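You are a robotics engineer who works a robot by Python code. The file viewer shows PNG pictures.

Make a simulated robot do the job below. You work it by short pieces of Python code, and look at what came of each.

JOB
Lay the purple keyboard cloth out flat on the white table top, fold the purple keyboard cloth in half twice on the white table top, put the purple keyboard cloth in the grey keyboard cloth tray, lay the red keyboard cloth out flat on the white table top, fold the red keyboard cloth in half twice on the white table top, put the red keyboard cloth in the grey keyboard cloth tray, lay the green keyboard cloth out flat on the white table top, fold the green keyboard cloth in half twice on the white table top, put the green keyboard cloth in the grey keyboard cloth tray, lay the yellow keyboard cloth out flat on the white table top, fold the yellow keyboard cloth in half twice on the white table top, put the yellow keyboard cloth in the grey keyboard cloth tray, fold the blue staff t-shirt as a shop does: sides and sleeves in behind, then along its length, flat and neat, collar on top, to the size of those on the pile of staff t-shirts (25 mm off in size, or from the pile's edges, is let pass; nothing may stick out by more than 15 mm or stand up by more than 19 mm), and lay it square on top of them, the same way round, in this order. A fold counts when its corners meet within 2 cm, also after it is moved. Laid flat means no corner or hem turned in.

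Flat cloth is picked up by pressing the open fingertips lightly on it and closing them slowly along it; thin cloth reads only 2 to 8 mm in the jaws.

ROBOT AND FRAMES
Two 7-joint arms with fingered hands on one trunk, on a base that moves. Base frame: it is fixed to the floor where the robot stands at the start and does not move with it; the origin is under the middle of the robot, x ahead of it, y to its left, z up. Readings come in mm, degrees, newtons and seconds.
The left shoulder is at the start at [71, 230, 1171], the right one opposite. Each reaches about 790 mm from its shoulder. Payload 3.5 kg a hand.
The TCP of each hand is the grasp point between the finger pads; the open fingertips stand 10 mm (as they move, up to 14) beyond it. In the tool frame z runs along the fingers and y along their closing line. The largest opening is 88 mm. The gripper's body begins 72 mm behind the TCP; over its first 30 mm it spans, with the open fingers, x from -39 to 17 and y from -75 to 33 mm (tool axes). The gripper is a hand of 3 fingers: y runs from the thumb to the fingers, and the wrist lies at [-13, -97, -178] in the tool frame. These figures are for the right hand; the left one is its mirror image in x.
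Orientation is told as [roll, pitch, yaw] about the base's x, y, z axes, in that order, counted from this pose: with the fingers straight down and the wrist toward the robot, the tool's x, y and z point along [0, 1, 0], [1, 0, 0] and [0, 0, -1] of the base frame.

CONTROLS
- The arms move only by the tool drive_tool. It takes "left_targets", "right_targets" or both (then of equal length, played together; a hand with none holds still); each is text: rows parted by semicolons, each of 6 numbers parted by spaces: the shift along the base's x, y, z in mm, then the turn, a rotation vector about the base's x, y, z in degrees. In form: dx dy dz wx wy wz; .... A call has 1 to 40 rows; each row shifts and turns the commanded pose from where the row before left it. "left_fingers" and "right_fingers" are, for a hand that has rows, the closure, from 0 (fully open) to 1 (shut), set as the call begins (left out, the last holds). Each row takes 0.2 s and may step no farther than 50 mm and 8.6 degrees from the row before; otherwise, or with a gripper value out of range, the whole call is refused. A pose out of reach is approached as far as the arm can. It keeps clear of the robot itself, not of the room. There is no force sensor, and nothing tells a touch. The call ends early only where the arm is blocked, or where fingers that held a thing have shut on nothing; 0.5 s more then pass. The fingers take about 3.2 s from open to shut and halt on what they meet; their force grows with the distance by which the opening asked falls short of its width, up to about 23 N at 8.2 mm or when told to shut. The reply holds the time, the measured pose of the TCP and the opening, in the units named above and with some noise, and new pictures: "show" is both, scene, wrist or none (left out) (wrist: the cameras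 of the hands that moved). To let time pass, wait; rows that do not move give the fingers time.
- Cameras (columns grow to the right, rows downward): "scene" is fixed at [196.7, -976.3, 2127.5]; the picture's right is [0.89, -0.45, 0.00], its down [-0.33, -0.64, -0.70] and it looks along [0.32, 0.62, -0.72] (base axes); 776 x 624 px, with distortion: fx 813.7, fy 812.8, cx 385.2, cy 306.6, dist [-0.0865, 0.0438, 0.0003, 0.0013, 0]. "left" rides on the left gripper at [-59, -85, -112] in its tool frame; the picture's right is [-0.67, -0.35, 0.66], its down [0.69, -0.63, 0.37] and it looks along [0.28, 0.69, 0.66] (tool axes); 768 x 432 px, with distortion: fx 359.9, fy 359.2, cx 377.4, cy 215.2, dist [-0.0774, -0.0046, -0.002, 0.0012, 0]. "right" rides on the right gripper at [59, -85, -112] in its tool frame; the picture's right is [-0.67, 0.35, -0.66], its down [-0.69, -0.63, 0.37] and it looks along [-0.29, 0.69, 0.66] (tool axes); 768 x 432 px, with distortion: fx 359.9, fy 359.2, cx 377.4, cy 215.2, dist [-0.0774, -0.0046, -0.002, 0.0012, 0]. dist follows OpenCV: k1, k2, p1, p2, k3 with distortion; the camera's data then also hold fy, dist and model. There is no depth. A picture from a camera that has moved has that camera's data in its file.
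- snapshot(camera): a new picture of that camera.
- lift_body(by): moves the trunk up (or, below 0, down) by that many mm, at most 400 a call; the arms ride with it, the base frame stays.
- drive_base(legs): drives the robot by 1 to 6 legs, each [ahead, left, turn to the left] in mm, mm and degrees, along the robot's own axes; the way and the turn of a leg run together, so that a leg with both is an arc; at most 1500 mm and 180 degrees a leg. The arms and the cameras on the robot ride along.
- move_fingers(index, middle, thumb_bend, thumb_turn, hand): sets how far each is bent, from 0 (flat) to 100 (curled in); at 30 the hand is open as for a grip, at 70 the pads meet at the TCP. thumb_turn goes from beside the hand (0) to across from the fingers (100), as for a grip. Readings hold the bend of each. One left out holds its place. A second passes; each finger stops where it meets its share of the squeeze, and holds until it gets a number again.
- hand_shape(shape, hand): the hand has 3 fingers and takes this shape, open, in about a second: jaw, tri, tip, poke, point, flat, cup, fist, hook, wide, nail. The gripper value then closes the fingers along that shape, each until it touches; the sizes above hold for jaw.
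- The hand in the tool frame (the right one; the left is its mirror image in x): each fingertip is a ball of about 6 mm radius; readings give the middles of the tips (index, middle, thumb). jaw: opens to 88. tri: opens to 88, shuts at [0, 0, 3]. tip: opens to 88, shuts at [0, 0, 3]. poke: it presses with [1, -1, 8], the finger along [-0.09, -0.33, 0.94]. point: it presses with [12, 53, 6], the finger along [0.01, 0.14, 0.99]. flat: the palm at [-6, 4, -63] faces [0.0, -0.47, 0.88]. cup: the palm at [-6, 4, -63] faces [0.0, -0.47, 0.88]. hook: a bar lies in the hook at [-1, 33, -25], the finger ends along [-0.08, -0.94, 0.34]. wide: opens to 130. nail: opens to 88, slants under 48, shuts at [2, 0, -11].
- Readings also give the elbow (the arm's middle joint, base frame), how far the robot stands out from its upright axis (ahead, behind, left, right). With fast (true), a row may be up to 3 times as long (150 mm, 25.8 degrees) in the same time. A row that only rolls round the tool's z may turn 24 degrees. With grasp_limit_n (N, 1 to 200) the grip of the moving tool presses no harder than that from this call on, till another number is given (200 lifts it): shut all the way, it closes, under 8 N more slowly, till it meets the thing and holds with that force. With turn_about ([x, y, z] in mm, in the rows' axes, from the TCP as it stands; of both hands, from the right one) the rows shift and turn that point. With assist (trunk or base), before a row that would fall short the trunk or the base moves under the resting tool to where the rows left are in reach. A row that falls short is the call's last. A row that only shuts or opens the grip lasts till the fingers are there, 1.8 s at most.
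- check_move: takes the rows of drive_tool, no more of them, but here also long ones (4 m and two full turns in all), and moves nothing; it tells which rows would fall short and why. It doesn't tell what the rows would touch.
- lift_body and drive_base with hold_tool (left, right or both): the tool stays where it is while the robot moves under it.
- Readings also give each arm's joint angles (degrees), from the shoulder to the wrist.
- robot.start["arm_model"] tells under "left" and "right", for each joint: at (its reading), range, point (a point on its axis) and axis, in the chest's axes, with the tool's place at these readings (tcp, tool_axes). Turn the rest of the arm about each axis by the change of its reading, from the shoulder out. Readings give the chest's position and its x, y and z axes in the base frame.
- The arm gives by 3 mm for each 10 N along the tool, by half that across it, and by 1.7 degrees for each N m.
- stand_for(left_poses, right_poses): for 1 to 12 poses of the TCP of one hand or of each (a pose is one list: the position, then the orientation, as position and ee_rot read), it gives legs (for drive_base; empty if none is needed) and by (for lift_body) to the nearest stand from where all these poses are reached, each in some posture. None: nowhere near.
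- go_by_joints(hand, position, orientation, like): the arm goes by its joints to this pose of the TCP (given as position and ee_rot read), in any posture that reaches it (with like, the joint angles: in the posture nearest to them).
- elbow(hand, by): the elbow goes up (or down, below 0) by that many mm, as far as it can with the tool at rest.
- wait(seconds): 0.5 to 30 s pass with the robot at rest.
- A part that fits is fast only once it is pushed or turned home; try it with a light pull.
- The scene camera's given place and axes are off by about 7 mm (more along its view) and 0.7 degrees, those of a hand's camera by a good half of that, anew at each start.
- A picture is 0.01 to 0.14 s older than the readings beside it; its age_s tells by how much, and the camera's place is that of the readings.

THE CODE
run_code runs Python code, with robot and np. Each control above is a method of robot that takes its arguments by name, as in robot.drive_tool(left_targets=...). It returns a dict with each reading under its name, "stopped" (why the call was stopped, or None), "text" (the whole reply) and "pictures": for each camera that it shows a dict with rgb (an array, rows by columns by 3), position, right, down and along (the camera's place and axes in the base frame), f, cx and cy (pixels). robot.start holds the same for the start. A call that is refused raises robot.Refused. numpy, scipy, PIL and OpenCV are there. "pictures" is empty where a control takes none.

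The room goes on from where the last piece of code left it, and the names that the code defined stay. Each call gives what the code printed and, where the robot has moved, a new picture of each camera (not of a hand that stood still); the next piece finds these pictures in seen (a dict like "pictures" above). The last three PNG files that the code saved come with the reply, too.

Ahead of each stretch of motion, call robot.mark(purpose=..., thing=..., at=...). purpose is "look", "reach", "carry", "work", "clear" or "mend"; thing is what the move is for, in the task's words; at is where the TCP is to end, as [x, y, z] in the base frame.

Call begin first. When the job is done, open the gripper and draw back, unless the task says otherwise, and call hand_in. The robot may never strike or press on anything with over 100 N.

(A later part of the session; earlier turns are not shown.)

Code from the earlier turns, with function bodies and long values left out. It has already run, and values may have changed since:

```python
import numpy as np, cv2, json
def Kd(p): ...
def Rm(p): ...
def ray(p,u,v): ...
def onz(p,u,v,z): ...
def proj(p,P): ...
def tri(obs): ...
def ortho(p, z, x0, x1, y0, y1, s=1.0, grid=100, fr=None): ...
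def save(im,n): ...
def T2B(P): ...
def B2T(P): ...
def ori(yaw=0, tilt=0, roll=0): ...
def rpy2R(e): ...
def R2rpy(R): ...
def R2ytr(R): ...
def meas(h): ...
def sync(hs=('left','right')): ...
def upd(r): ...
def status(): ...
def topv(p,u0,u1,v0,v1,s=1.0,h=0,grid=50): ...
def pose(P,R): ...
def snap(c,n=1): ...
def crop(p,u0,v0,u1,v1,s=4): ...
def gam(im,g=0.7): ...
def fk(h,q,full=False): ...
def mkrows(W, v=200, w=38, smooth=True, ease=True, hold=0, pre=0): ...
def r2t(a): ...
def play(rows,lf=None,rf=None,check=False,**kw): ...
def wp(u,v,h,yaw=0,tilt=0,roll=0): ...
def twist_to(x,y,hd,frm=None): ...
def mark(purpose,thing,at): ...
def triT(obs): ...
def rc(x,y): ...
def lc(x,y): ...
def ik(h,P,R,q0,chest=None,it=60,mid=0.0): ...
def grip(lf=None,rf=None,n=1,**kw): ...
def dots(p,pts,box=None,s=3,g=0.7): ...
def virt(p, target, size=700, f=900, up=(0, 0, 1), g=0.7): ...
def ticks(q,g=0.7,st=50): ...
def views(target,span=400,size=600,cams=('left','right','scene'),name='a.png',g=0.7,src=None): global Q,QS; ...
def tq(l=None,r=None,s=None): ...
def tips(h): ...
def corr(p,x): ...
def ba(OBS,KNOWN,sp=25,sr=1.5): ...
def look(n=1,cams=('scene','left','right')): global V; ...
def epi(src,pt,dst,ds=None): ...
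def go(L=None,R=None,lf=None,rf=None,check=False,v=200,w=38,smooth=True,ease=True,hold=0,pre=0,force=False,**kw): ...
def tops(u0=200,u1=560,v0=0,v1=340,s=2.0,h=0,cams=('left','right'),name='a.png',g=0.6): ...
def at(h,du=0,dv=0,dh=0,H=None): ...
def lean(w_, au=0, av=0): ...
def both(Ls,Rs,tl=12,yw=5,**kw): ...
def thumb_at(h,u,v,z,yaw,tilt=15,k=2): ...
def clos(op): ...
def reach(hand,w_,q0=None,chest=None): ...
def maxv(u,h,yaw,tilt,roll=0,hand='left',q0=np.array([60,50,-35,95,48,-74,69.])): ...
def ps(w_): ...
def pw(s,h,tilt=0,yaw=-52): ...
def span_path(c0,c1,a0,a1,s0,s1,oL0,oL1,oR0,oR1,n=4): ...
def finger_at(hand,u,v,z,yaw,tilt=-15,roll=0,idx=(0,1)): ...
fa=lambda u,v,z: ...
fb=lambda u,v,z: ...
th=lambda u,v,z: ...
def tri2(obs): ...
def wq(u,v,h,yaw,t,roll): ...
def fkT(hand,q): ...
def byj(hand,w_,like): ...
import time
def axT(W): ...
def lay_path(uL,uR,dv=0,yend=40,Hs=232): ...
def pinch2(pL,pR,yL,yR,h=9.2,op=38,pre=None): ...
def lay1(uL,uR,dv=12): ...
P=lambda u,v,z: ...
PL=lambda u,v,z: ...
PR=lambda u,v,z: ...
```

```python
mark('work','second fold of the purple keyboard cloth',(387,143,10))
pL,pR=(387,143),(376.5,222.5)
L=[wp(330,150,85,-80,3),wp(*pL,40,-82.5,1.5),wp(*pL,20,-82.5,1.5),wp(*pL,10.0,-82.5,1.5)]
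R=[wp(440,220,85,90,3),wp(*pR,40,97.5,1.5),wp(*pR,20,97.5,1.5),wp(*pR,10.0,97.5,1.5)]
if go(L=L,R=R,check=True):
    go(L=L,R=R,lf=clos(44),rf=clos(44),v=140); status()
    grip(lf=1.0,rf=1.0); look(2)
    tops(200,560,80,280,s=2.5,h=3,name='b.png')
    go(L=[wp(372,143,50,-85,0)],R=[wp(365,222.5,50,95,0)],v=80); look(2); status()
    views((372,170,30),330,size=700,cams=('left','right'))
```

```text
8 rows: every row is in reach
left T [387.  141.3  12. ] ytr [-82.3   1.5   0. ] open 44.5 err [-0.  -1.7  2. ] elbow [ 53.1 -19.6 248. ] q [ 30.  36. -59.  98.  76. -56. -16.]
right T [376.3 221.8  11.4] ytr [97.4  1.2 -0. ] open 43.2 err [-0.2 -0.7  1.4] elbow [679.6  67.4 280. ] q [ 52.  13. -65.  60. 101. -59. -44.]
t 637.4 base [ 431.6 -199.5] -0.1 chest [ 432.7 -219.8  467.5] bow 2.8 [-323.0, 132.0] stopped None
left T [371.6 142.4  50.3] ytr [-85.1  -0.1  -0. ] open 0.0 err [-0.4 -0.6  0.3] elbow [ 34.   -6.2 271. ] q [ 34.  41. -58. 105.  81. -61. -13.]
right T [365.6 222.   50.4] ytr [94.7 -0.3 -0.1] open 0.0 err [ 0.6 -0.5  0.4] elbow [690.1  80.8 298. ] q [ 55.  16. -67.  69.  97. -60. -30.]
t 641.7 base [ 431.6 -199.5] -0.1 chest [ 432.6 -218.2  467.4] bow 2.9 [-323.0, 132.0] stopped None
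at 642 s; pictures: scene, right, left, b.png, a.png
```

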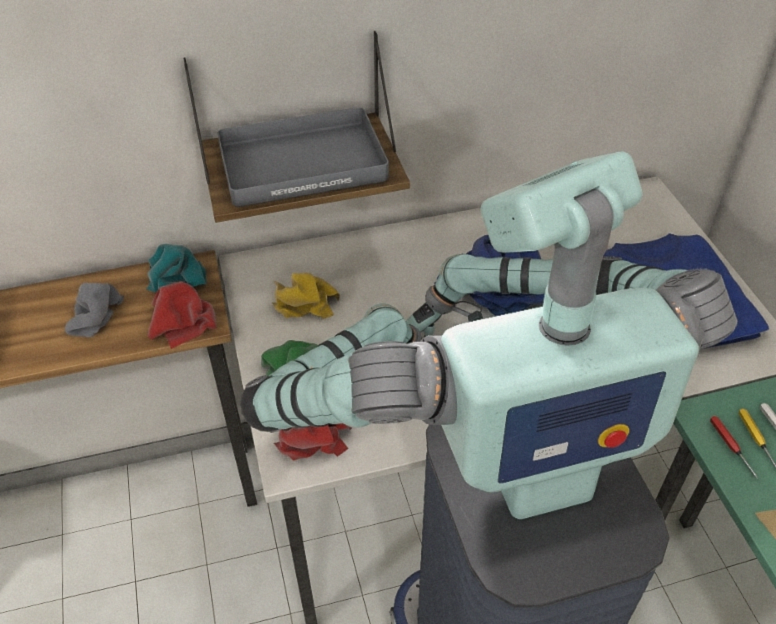

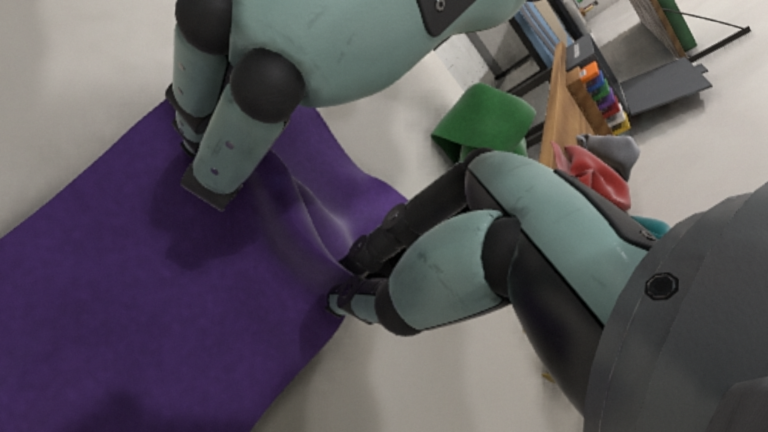

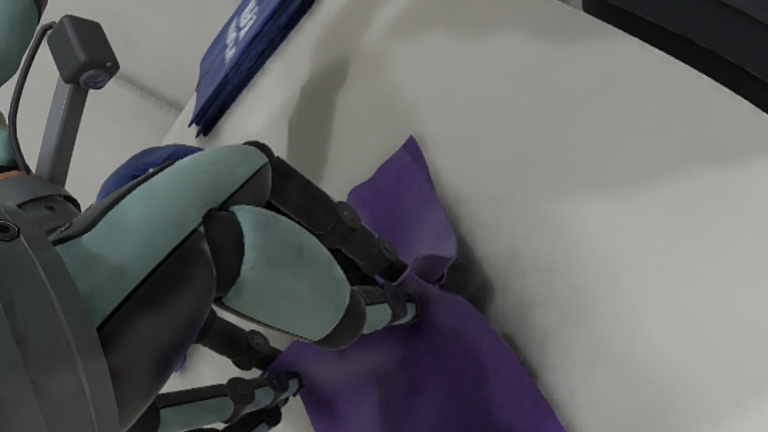

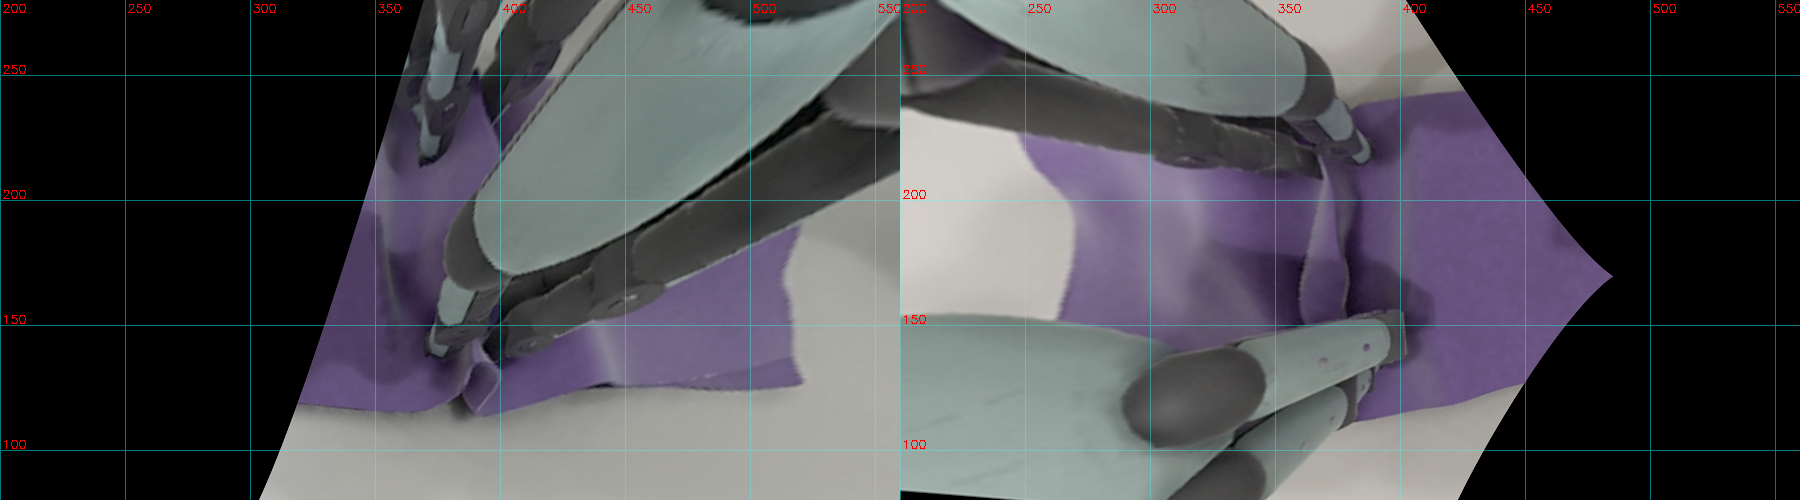

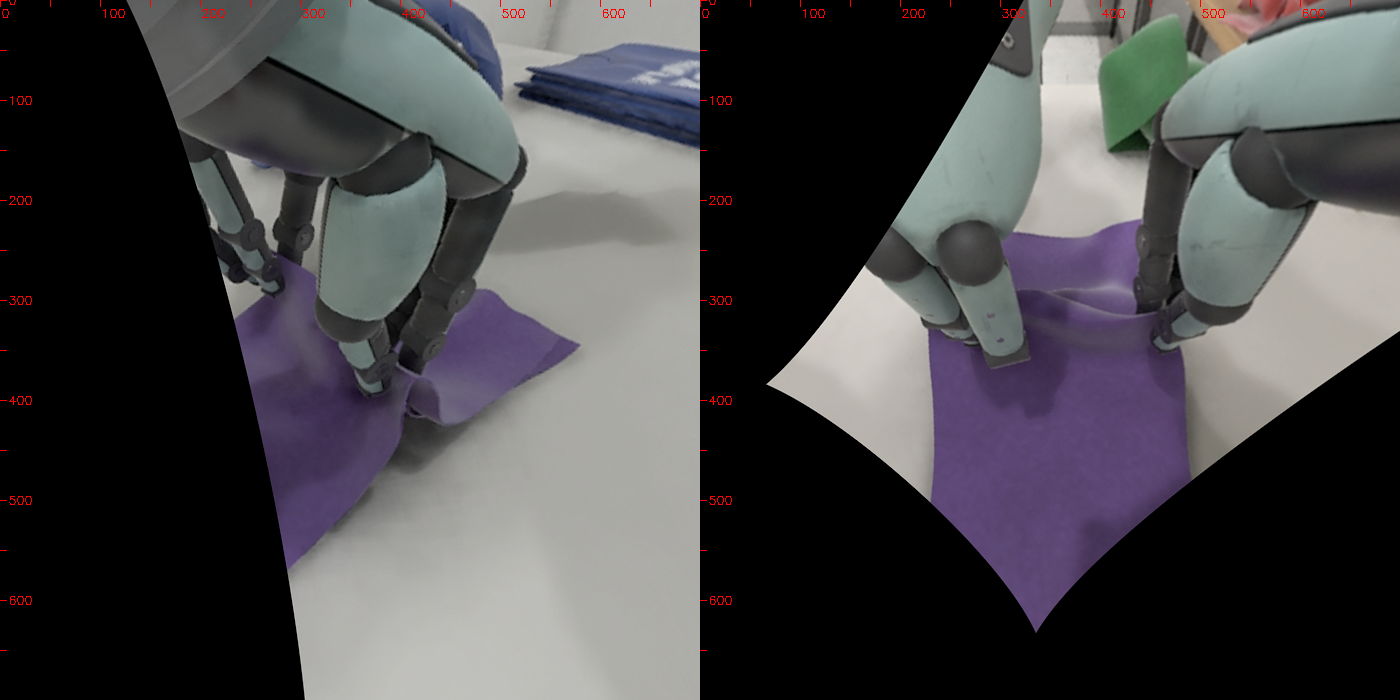

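```python
views((372,125,40),90,size=600,cams=('left',),name='b.png',g=0.5)
go(L=[wp(330,142,115,-90,0),wp(268,141,168,-90,0)],R=[wp(329,222.5,115,90,0),wp(268,222.5,168,90,0)],v=130); time.sleep(0.8); look(2); status()
views((268,180,90),300,size=600)
```

```text
left T [267.3 141.4 168.8] ytr [-89.5   0.3   0. ] open 0.0 err [-0.7  0.4  0.8] elbow [-54.9 -25.8 374. ] q [ 38.  66. -49. 120. 109. -66. -22.]
right T [267.4 222.5 168. ] ytr [89.7 -0.4  0.1] open 0.0 err [-0.6 -0.   0. ] elbow [626.  113.4 362. ] q [ 71.   8. -66.  70.  96. -65.  -6.]
t 644.0 base [ 431.6 -199.5] -0.1 chest [ 431.7 -217.9  467.3] bow 2.9 [-323.0, 132.0] stopped None
at 646 s; pictures: scene, right, left, b.png, a.png
```

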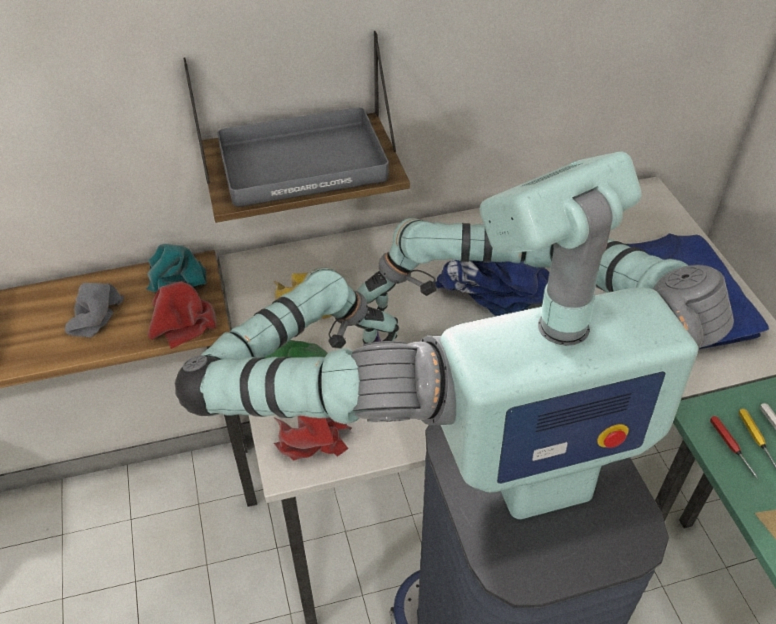

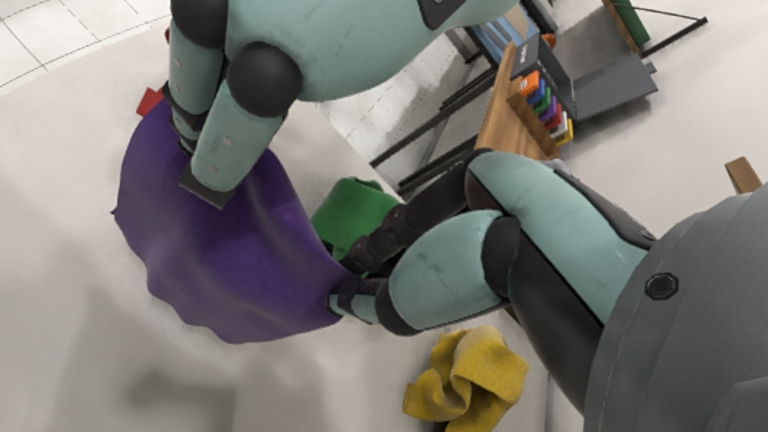

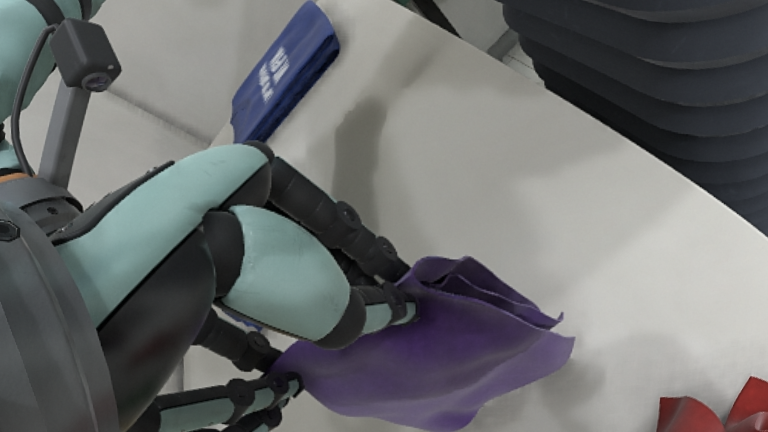

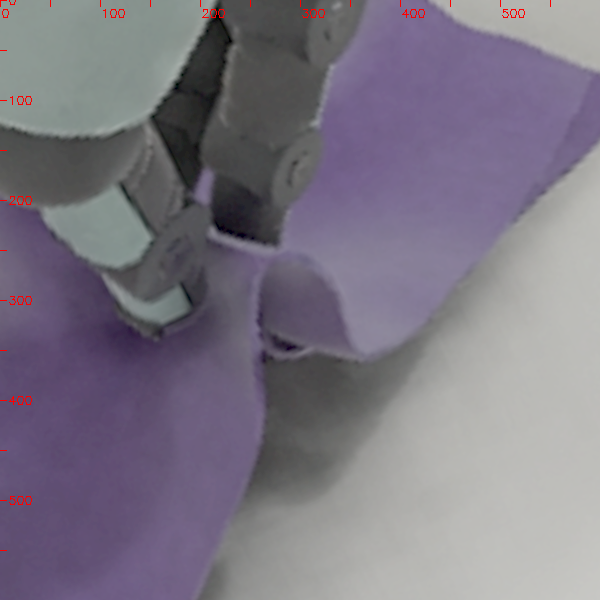

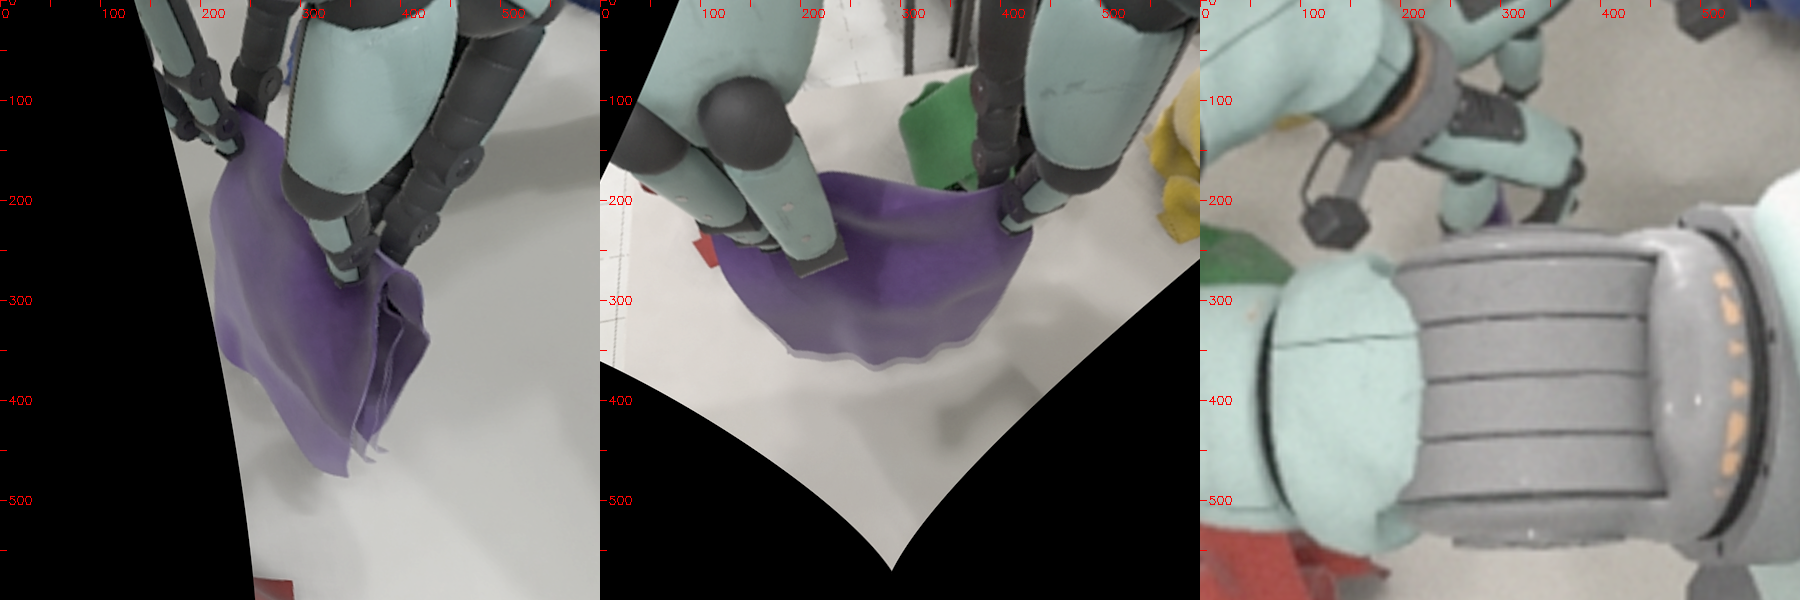

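```python
def lay2(vL,vR,du=0):
    prof=[(268,148,0),(284,128,3),(315,106,7),(360,70,13),(403,40,19),(428,25,22)]
    go(L=[wp(u+du,vL,h,-90,-t) for u,h,t in prof],R=[wp(u+du,vR,h,90,t) for u,h,t in prof],v=100)
lay2(141,222.5); look(2); status()
tops(250,480,80,280,s=3.5,h=6)
```

```text
left T [428.8 140.8  26.2] ytr [-90.1 -22.1   0. ] open 0.0 err [ 0.8 -0.2  1.2] elbow [137.6  60.4 281. ] q [ 49.  23. -72.  91.  78. -82.   8.]
right T [428.9 222.3  25.1] ytr [89.6 21.7  0.1] open 0.0 err [ 0.9 -0.2  0.1] elbow [749.3  12.5 241. ] q [ 36.  23. -49.  69. 115. -57. -64.]
t 649.2 base [ 431.6 -199.5] -0.1 chest [ 433.9 -218.2  468. ] bow 2.9 [-323.0, 132.0] stopped None
at 649 s; pictures: scene, right, left, a.png
```

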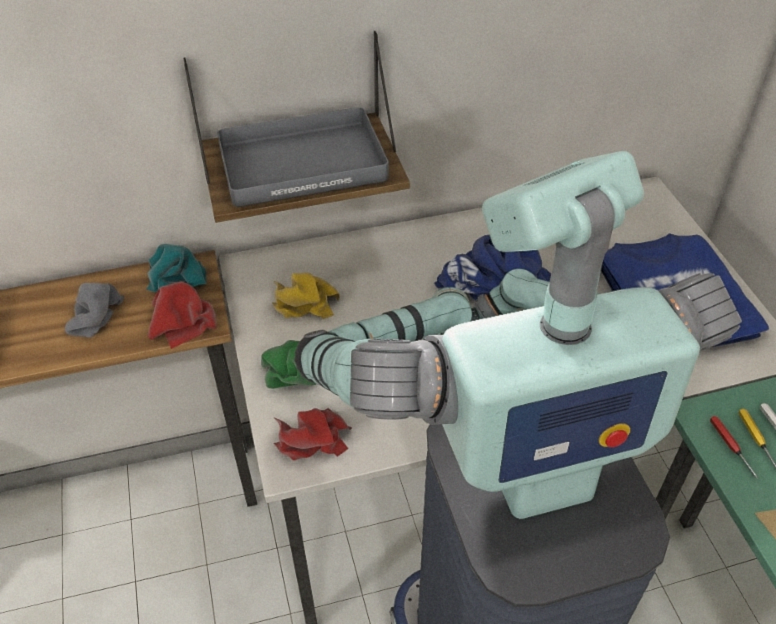

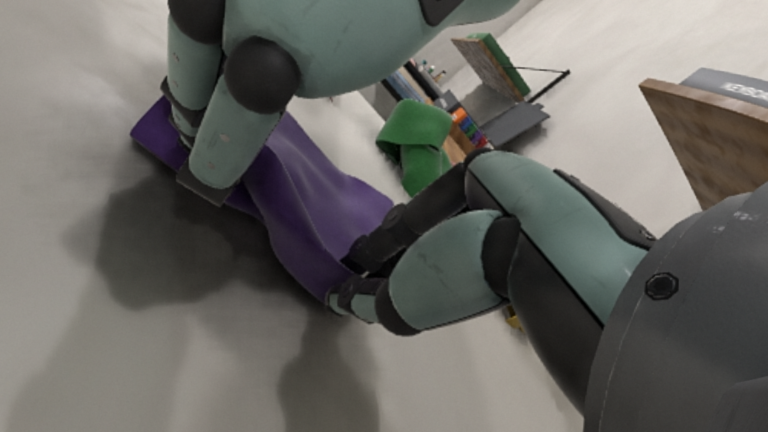

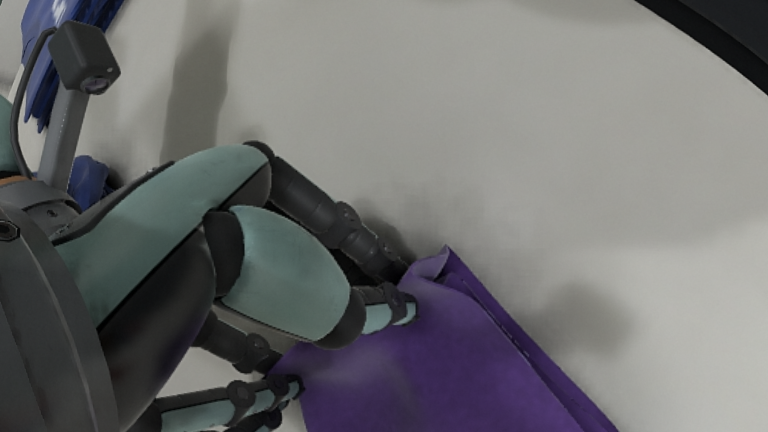

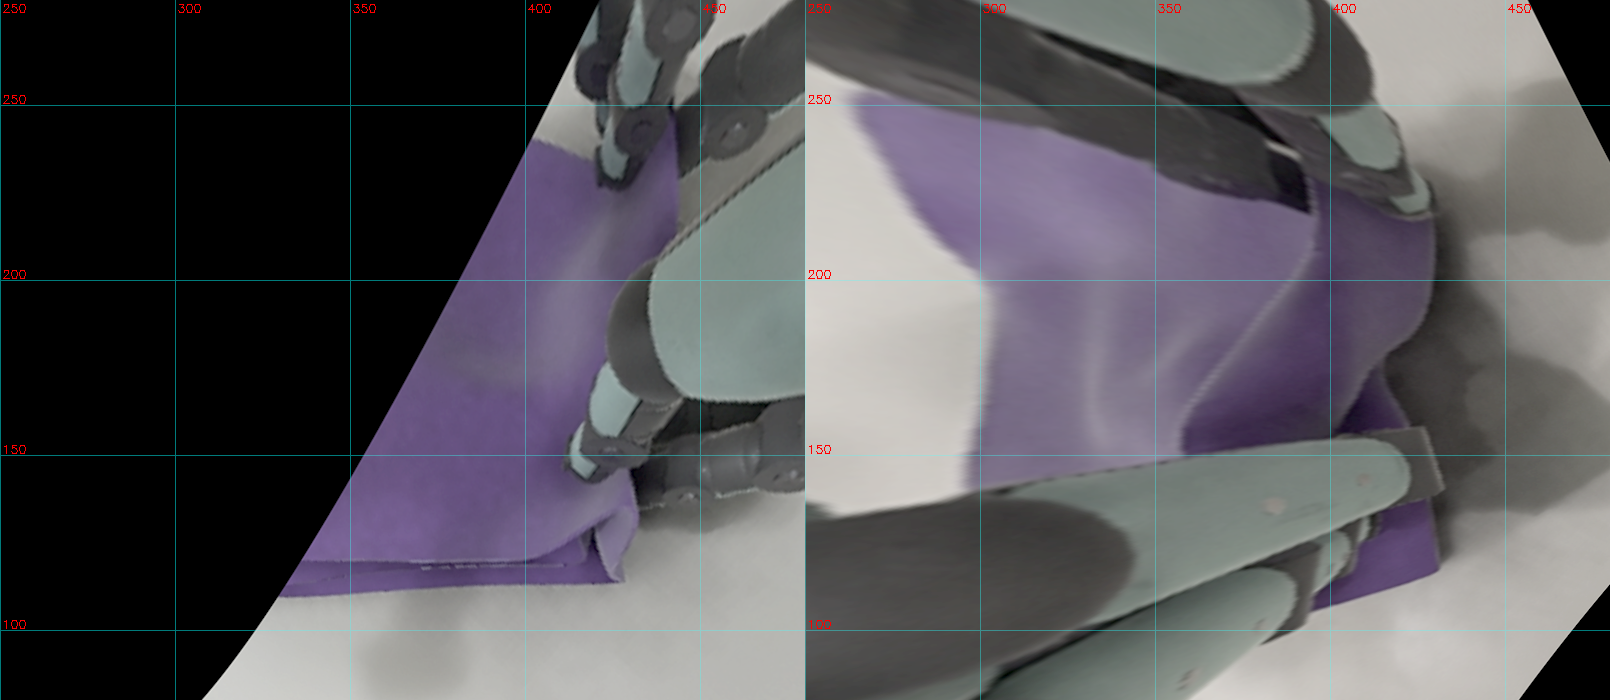

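```python
mark('clear','purple keyboard cloth',(450,141,70))
grip(lf=clos(28),rf=clos(28))
go(L=[wp(446,140,36,-90,-22),wp(450,138,70,-88,-16)],R=[wp(446,223,36,90,22),wp(458,226,70,88,16)],v=100); look(1)
tops(250,480,80,280,s=3,h=6,name='b.png')
mark('reach','folded purple keyboard cloth',(300,180,110))
go(L=[wp(380,135,115,-75,0),wp(290,180,105,-55,5)],R=[wp(500,215,110,80,10),wp(470,190,110,65,5)],lf=clos(60),w=42); look(3); status()
tops(250,480,80,280,s=3.5,h=6)
```

```text
left T [289.  179.6 105.4] ytr [-55.    5.1  -0.3] open 59.6 err [-1.  -0.4  0.4] elbow [-30.9 -57.5 301. ] q [ 24.  55. -45. 118.  67. -54.  14.]
right T [469.7 190.  109.8] ytr [64.6  4.8 -0.2] open 27.2 err [-0.3 -0.  -0.2] elbow [830.8  18.3 294. ] q [ 40.  42. -59. 110.  66. -57.  19.]
t 654.0 base [ 431.6 -199.5] -0.1 chest [ 432.7 -218.8  468.1] bow 2.8 [-323.0, 132.0] stopped None
at 654 s; pictures: scene, right, left, b.png, a.png
```

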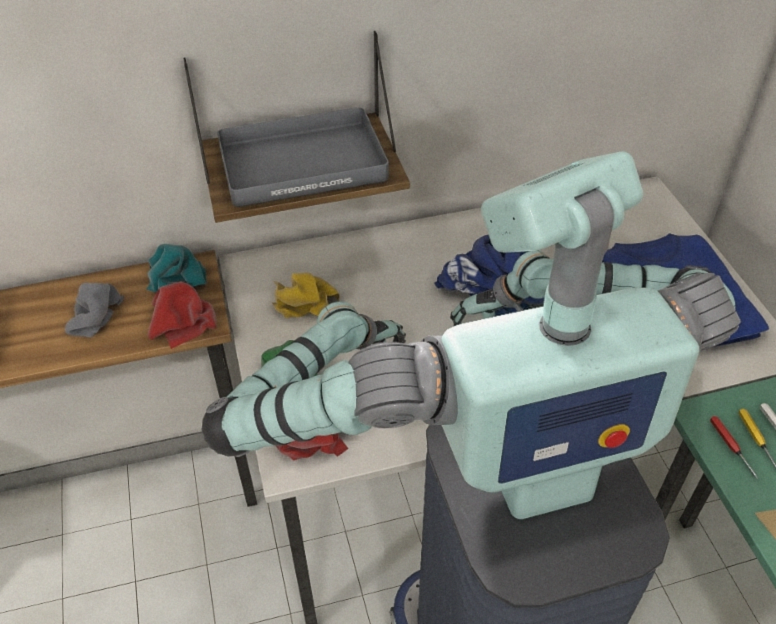

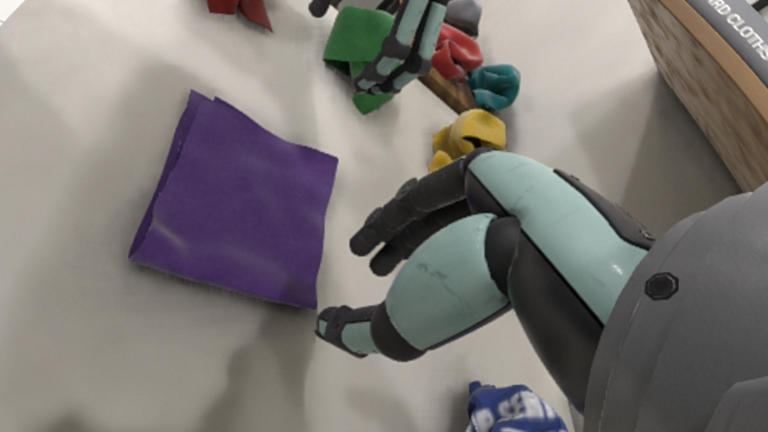

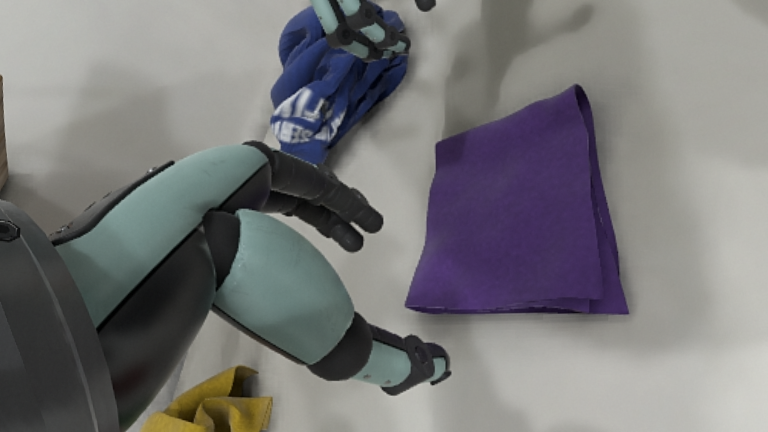

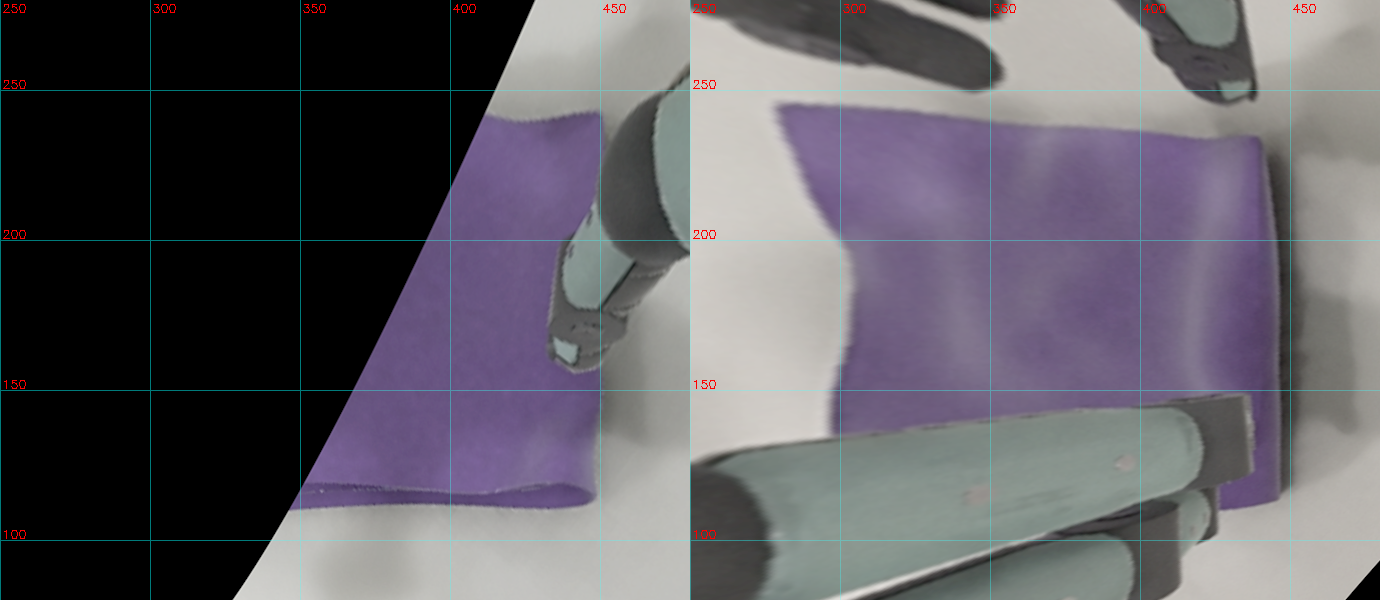

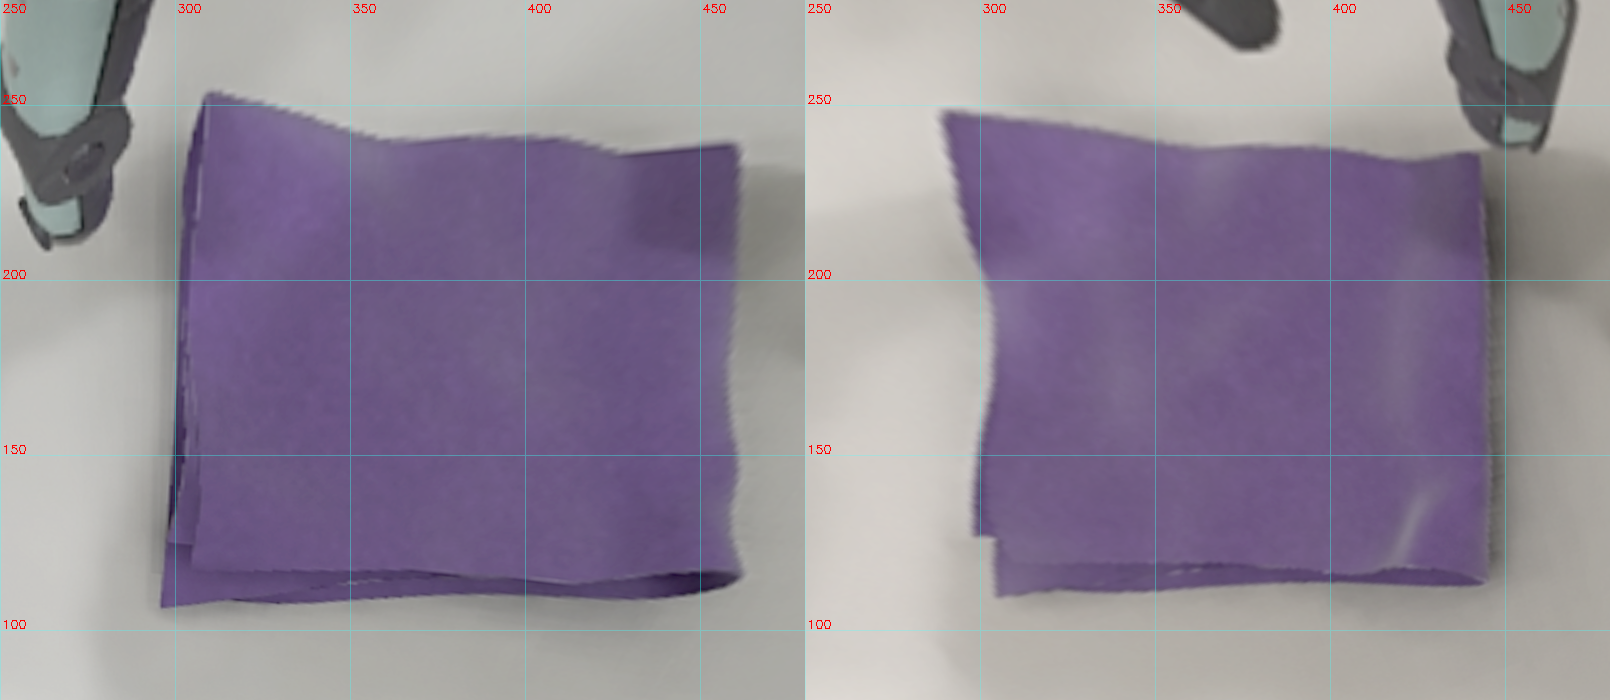

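```python
look(6)
views((305,118,5),70,size=700,cams=('left','right'),g=0.5)
```

```text
at 654 s; pictures: a.png
```

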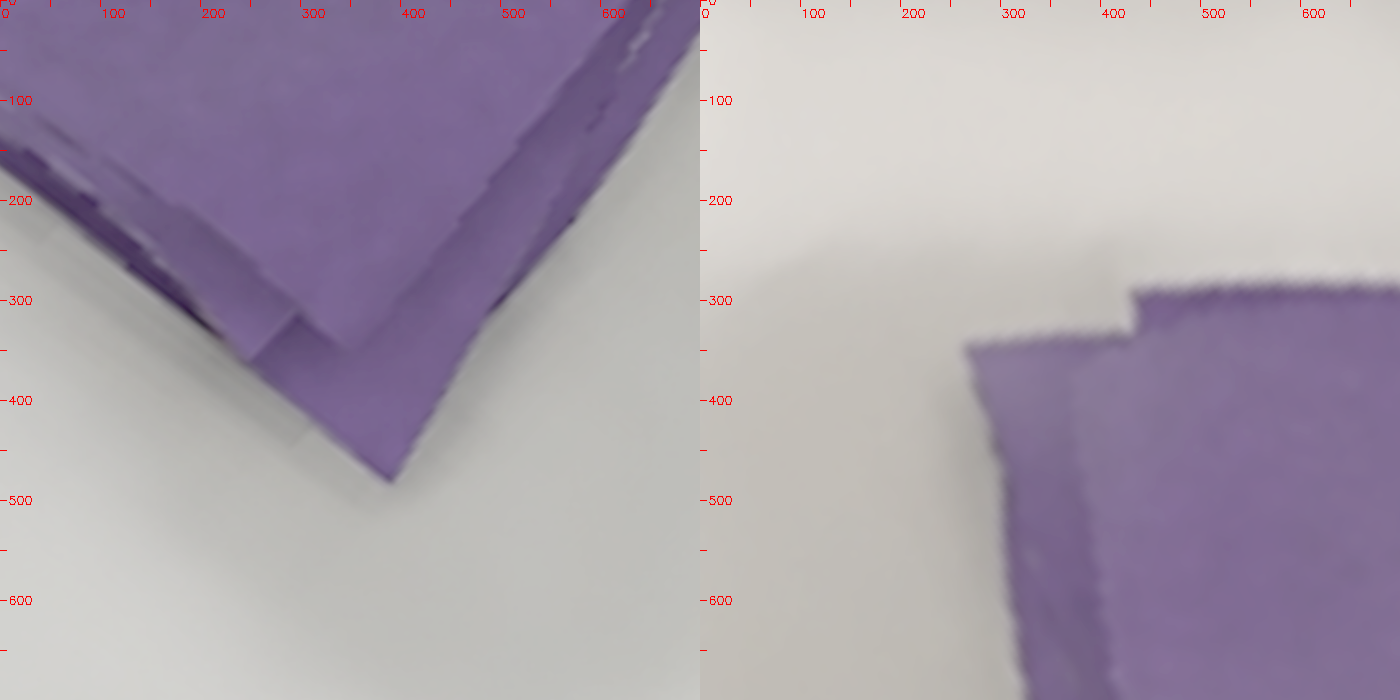

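```python
c3=tq(l=(391,483),r=(265,346)); c2=tq(l=(250,361),r=(432,291)); c1=tq(l=(348,353),r=(372,372))
print(c1,c2,c3)
print(np.linalg.norm(c3[0]-c2[0]),np.linalg.norm(c3[0]-c1[0]),np.linalg.norm(c1[0]-c2[0]))
```

```text
(array([305.5, 119.4,   2. ]), [0.8, 0.8]) (array([298. , 126.2,   5.6]), [0.9, 0.9]) (array([297.6, 108.8,  -0.9]), [1.2, 1.2])
18.57929299315031 13.5622846966038 10.698087238080616
at 654 s; pictures: none, as the robot has not moved
```

```python
mark('reach','folded purple keyboard cloth',(371,177,13))
L=[wp(350,178,70,-80,3),wp(371,177,35,-92,1.5),wp(371,177,13,-92,1.5)]
R=[wp(505,190,100,70,12),wp(530,190,85,75,20),wp(540,190,80,78,25)]
go(L=L,R=R,lf=clos(62),v=130); status()
grip(lf=1.0,n=2); look(2); status()
views((371,177,20),220,size=700,cams=('left','right'),name='b.png')
mark('carry','folded purple keyboard cloth',(285,512,353))
go(L=[wp(371,177,45,-92,1.5),wp(368,180,90,-88,1.5)],v=60); time.sleep(.5); look(2); status()
views((371,177,60),220,size=700,cams=('left','right'))
```

```text
left T [370.9 176.4  13.8] ytr [-91.8   1.7  -0.2] open 60.9 err [-0.1 -0.6  0.8] elbow [ 57.5  13.  271. ] q [ 38.  36. -61.  88.  95. -58. -36.]
right T [540.3 189.7  79.9] ytr [77.7 24.5  0.1] open 27.1 err [ 0.3 -0.3 -0.1] elbow [877.6 -44.5 286. ] q [ 27.  50. -50.  97. 120. -40. -60.]
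t 656.5 base [ 431.6 -199.5] -0.1 chest [ 433.9 -218.8  468.1] bow 2.8 [-323.0, 132.0] stopped None
left T [370.9 176.5  13.5] ytr [-91.8   1.8  -0.2] open 0.0 err [-0.1 -0.5  0.5] elbow [ 57.5  13.  271. ] q [ 38.  36. -61.  88.  95. -57. -36.]
right T [540.3 189.8  80. ] ytr [77.7 24.5  0.1] open 27.1 err [ 0.3 -0.2  0. ] elbow [877.6 -44.5 286. ] q [ 27.  50. -50.  97. 120. -40. -60.]
t 660.1 base [ 431.6 -199.5] -0.1 chest [ 434.  -218.6  468.1] bow 2.8 [-323.0, 132.0] stopped None
left T [367.2 179.8  90.7] ytr [-88.    1.6  -0.1] open 0.0 err [-0.8 -0.2  0.7] elbow [ 30.2  26.7 308. ] q [ 43.  44. -59. 102.  94. -61. -20.]
right T [540.1 189.7  80. ] ytr [77.7 24.5  0.1] open 27.1 err [ 0.1 -0.3  0. ] elbow [877.8 -45.4 286. ] q [ 27.  50. -50.  97. 120. -40. -60.]
t 663.3 base [ 431.6 -199.5] -0.1 chest [ 433.8 -218.6  468.1] bow 2.8 [-323.0, 132.0] stopped None
at 663 s; pictures: scene, right, left, b.png, a.png
```

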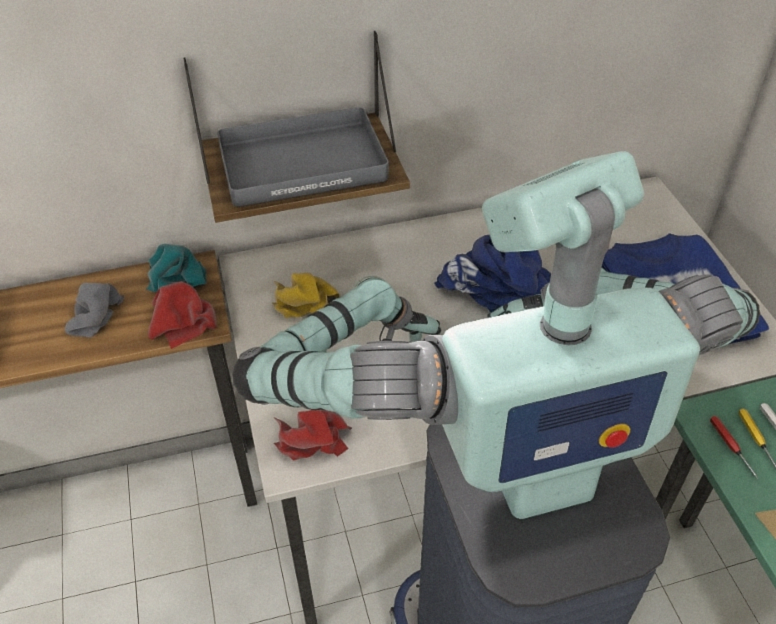

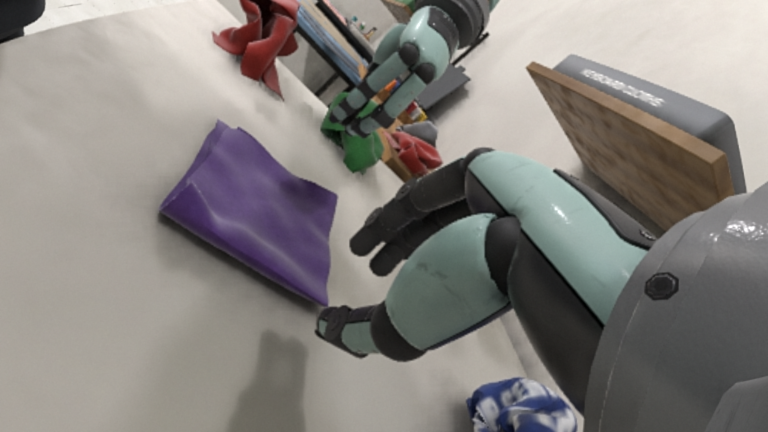

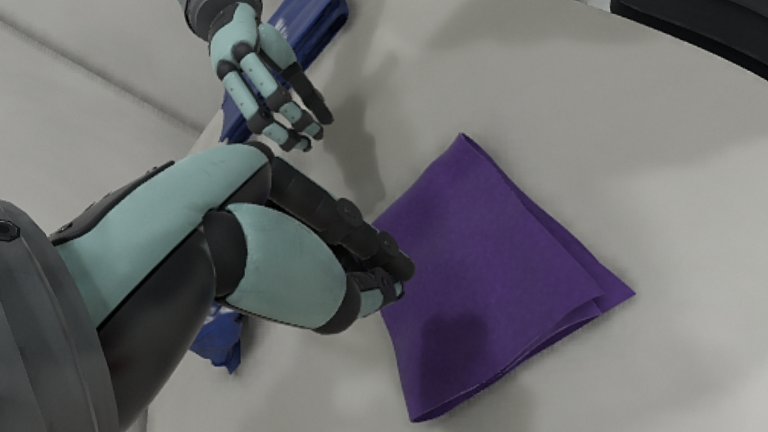

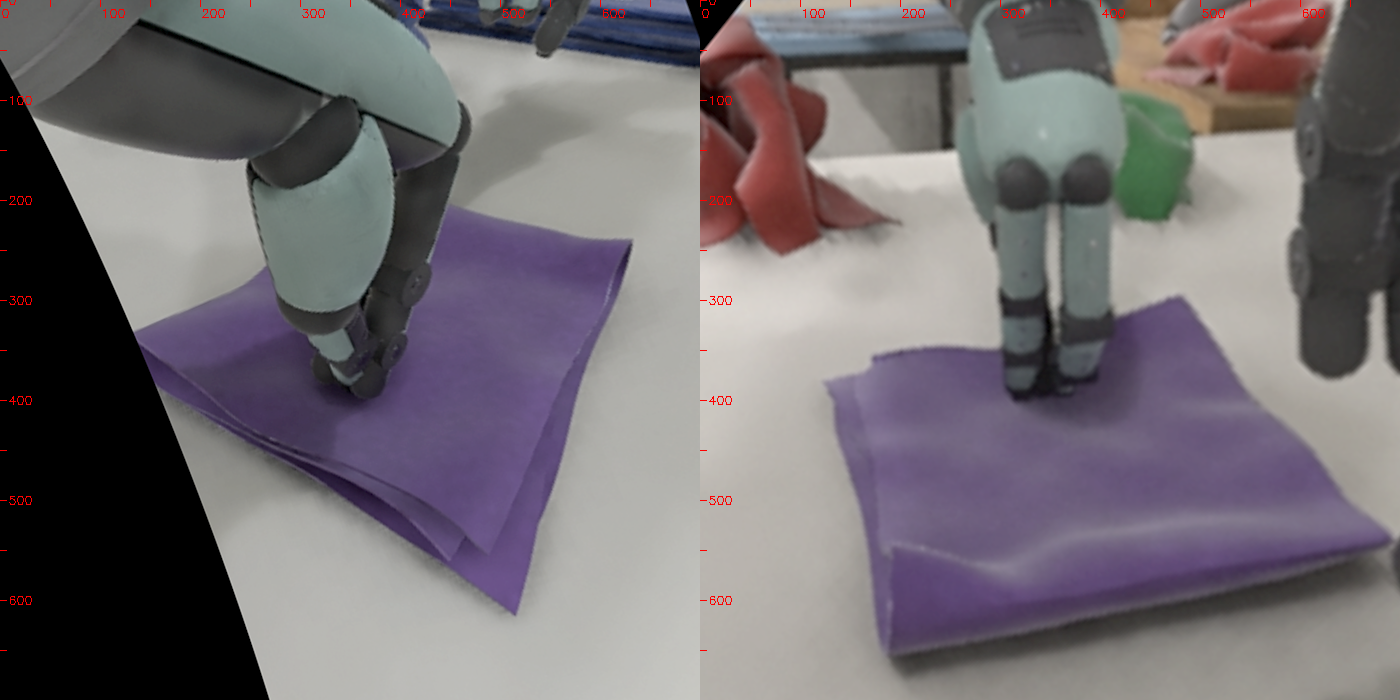

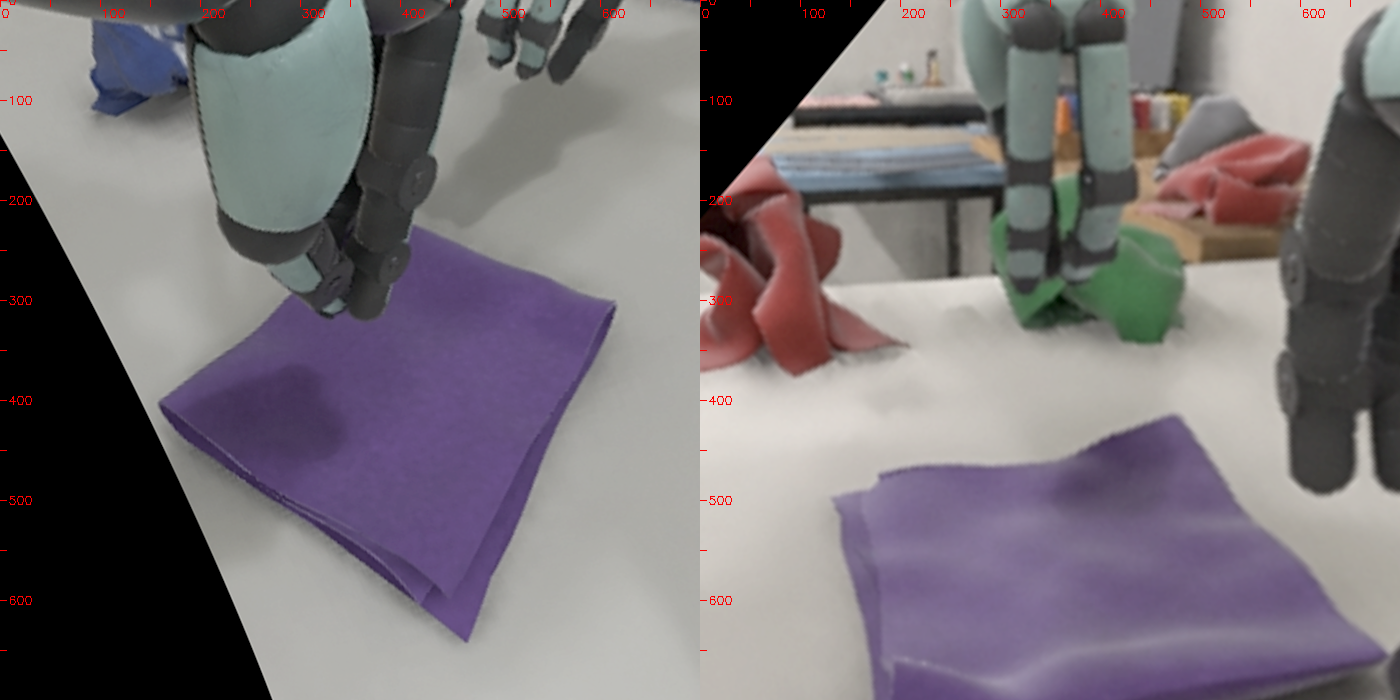

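```python
mark('reach','folded purple keyboard cloth',(371,177,10.5))
grip(lf=clos(62),n=2)
go(L=[wp(371,177,35,-92,1.5),wp(371,177,10.3,-92,1.5)],v=100); status()
grip(lf=1.0,n=2); look(2); status()
views((371,177,20),220,size=700,cams=('left','right'),name='b.png')
```

```text
left T [370.6 176.8  11.7] ytr [-91.8   2.   -0.2] open 67.4 err [-0.4 -0.2  1.4] elbow [ 58.5  13.2 271. ] q [ 38.  36. -61.  88.  95. -57. -37.]
right T [540.2 189.4  80.2] ytr [77.7 24.5  0.1] open 27.1 err [ 0.2 -0.6  0.2] elbow [877.6 -44.5 287. ] q [ 27.  50. -50.  97. 120. -40. -60.]
t 666.3 base [ 431.6 -199.5] -0.1 chest [ 433.7 -219.2  468.2] bow 2.8 [-323.0, 132.0] stopped None
left T [372.1 176.9  12.5] ytr [-91.9   1.8  -0.1] open 21.1 err [ 1.1 -0.1  2.2] elbow [ 59.3  14.4 271. ] q [ 38.  36. -61.  88.  95. -57. -37.]
right T [540.3 189.7  80. ] ytr [77.7 24.5  0.1] open 27.1 err [ 0.3 -0.3  0. ] elbow [877.6 -44.5 286. ] q [ 27.  50. -50.  97. 120. -40. -60.]
t 667.3 base [ 431.7 -199.4] -0.1 chest [ 434.1 -219.   468.1] bow 2.8 [-323.0, 132.0] stopped None
at 668 s; pictures: scene, left, b.png
```

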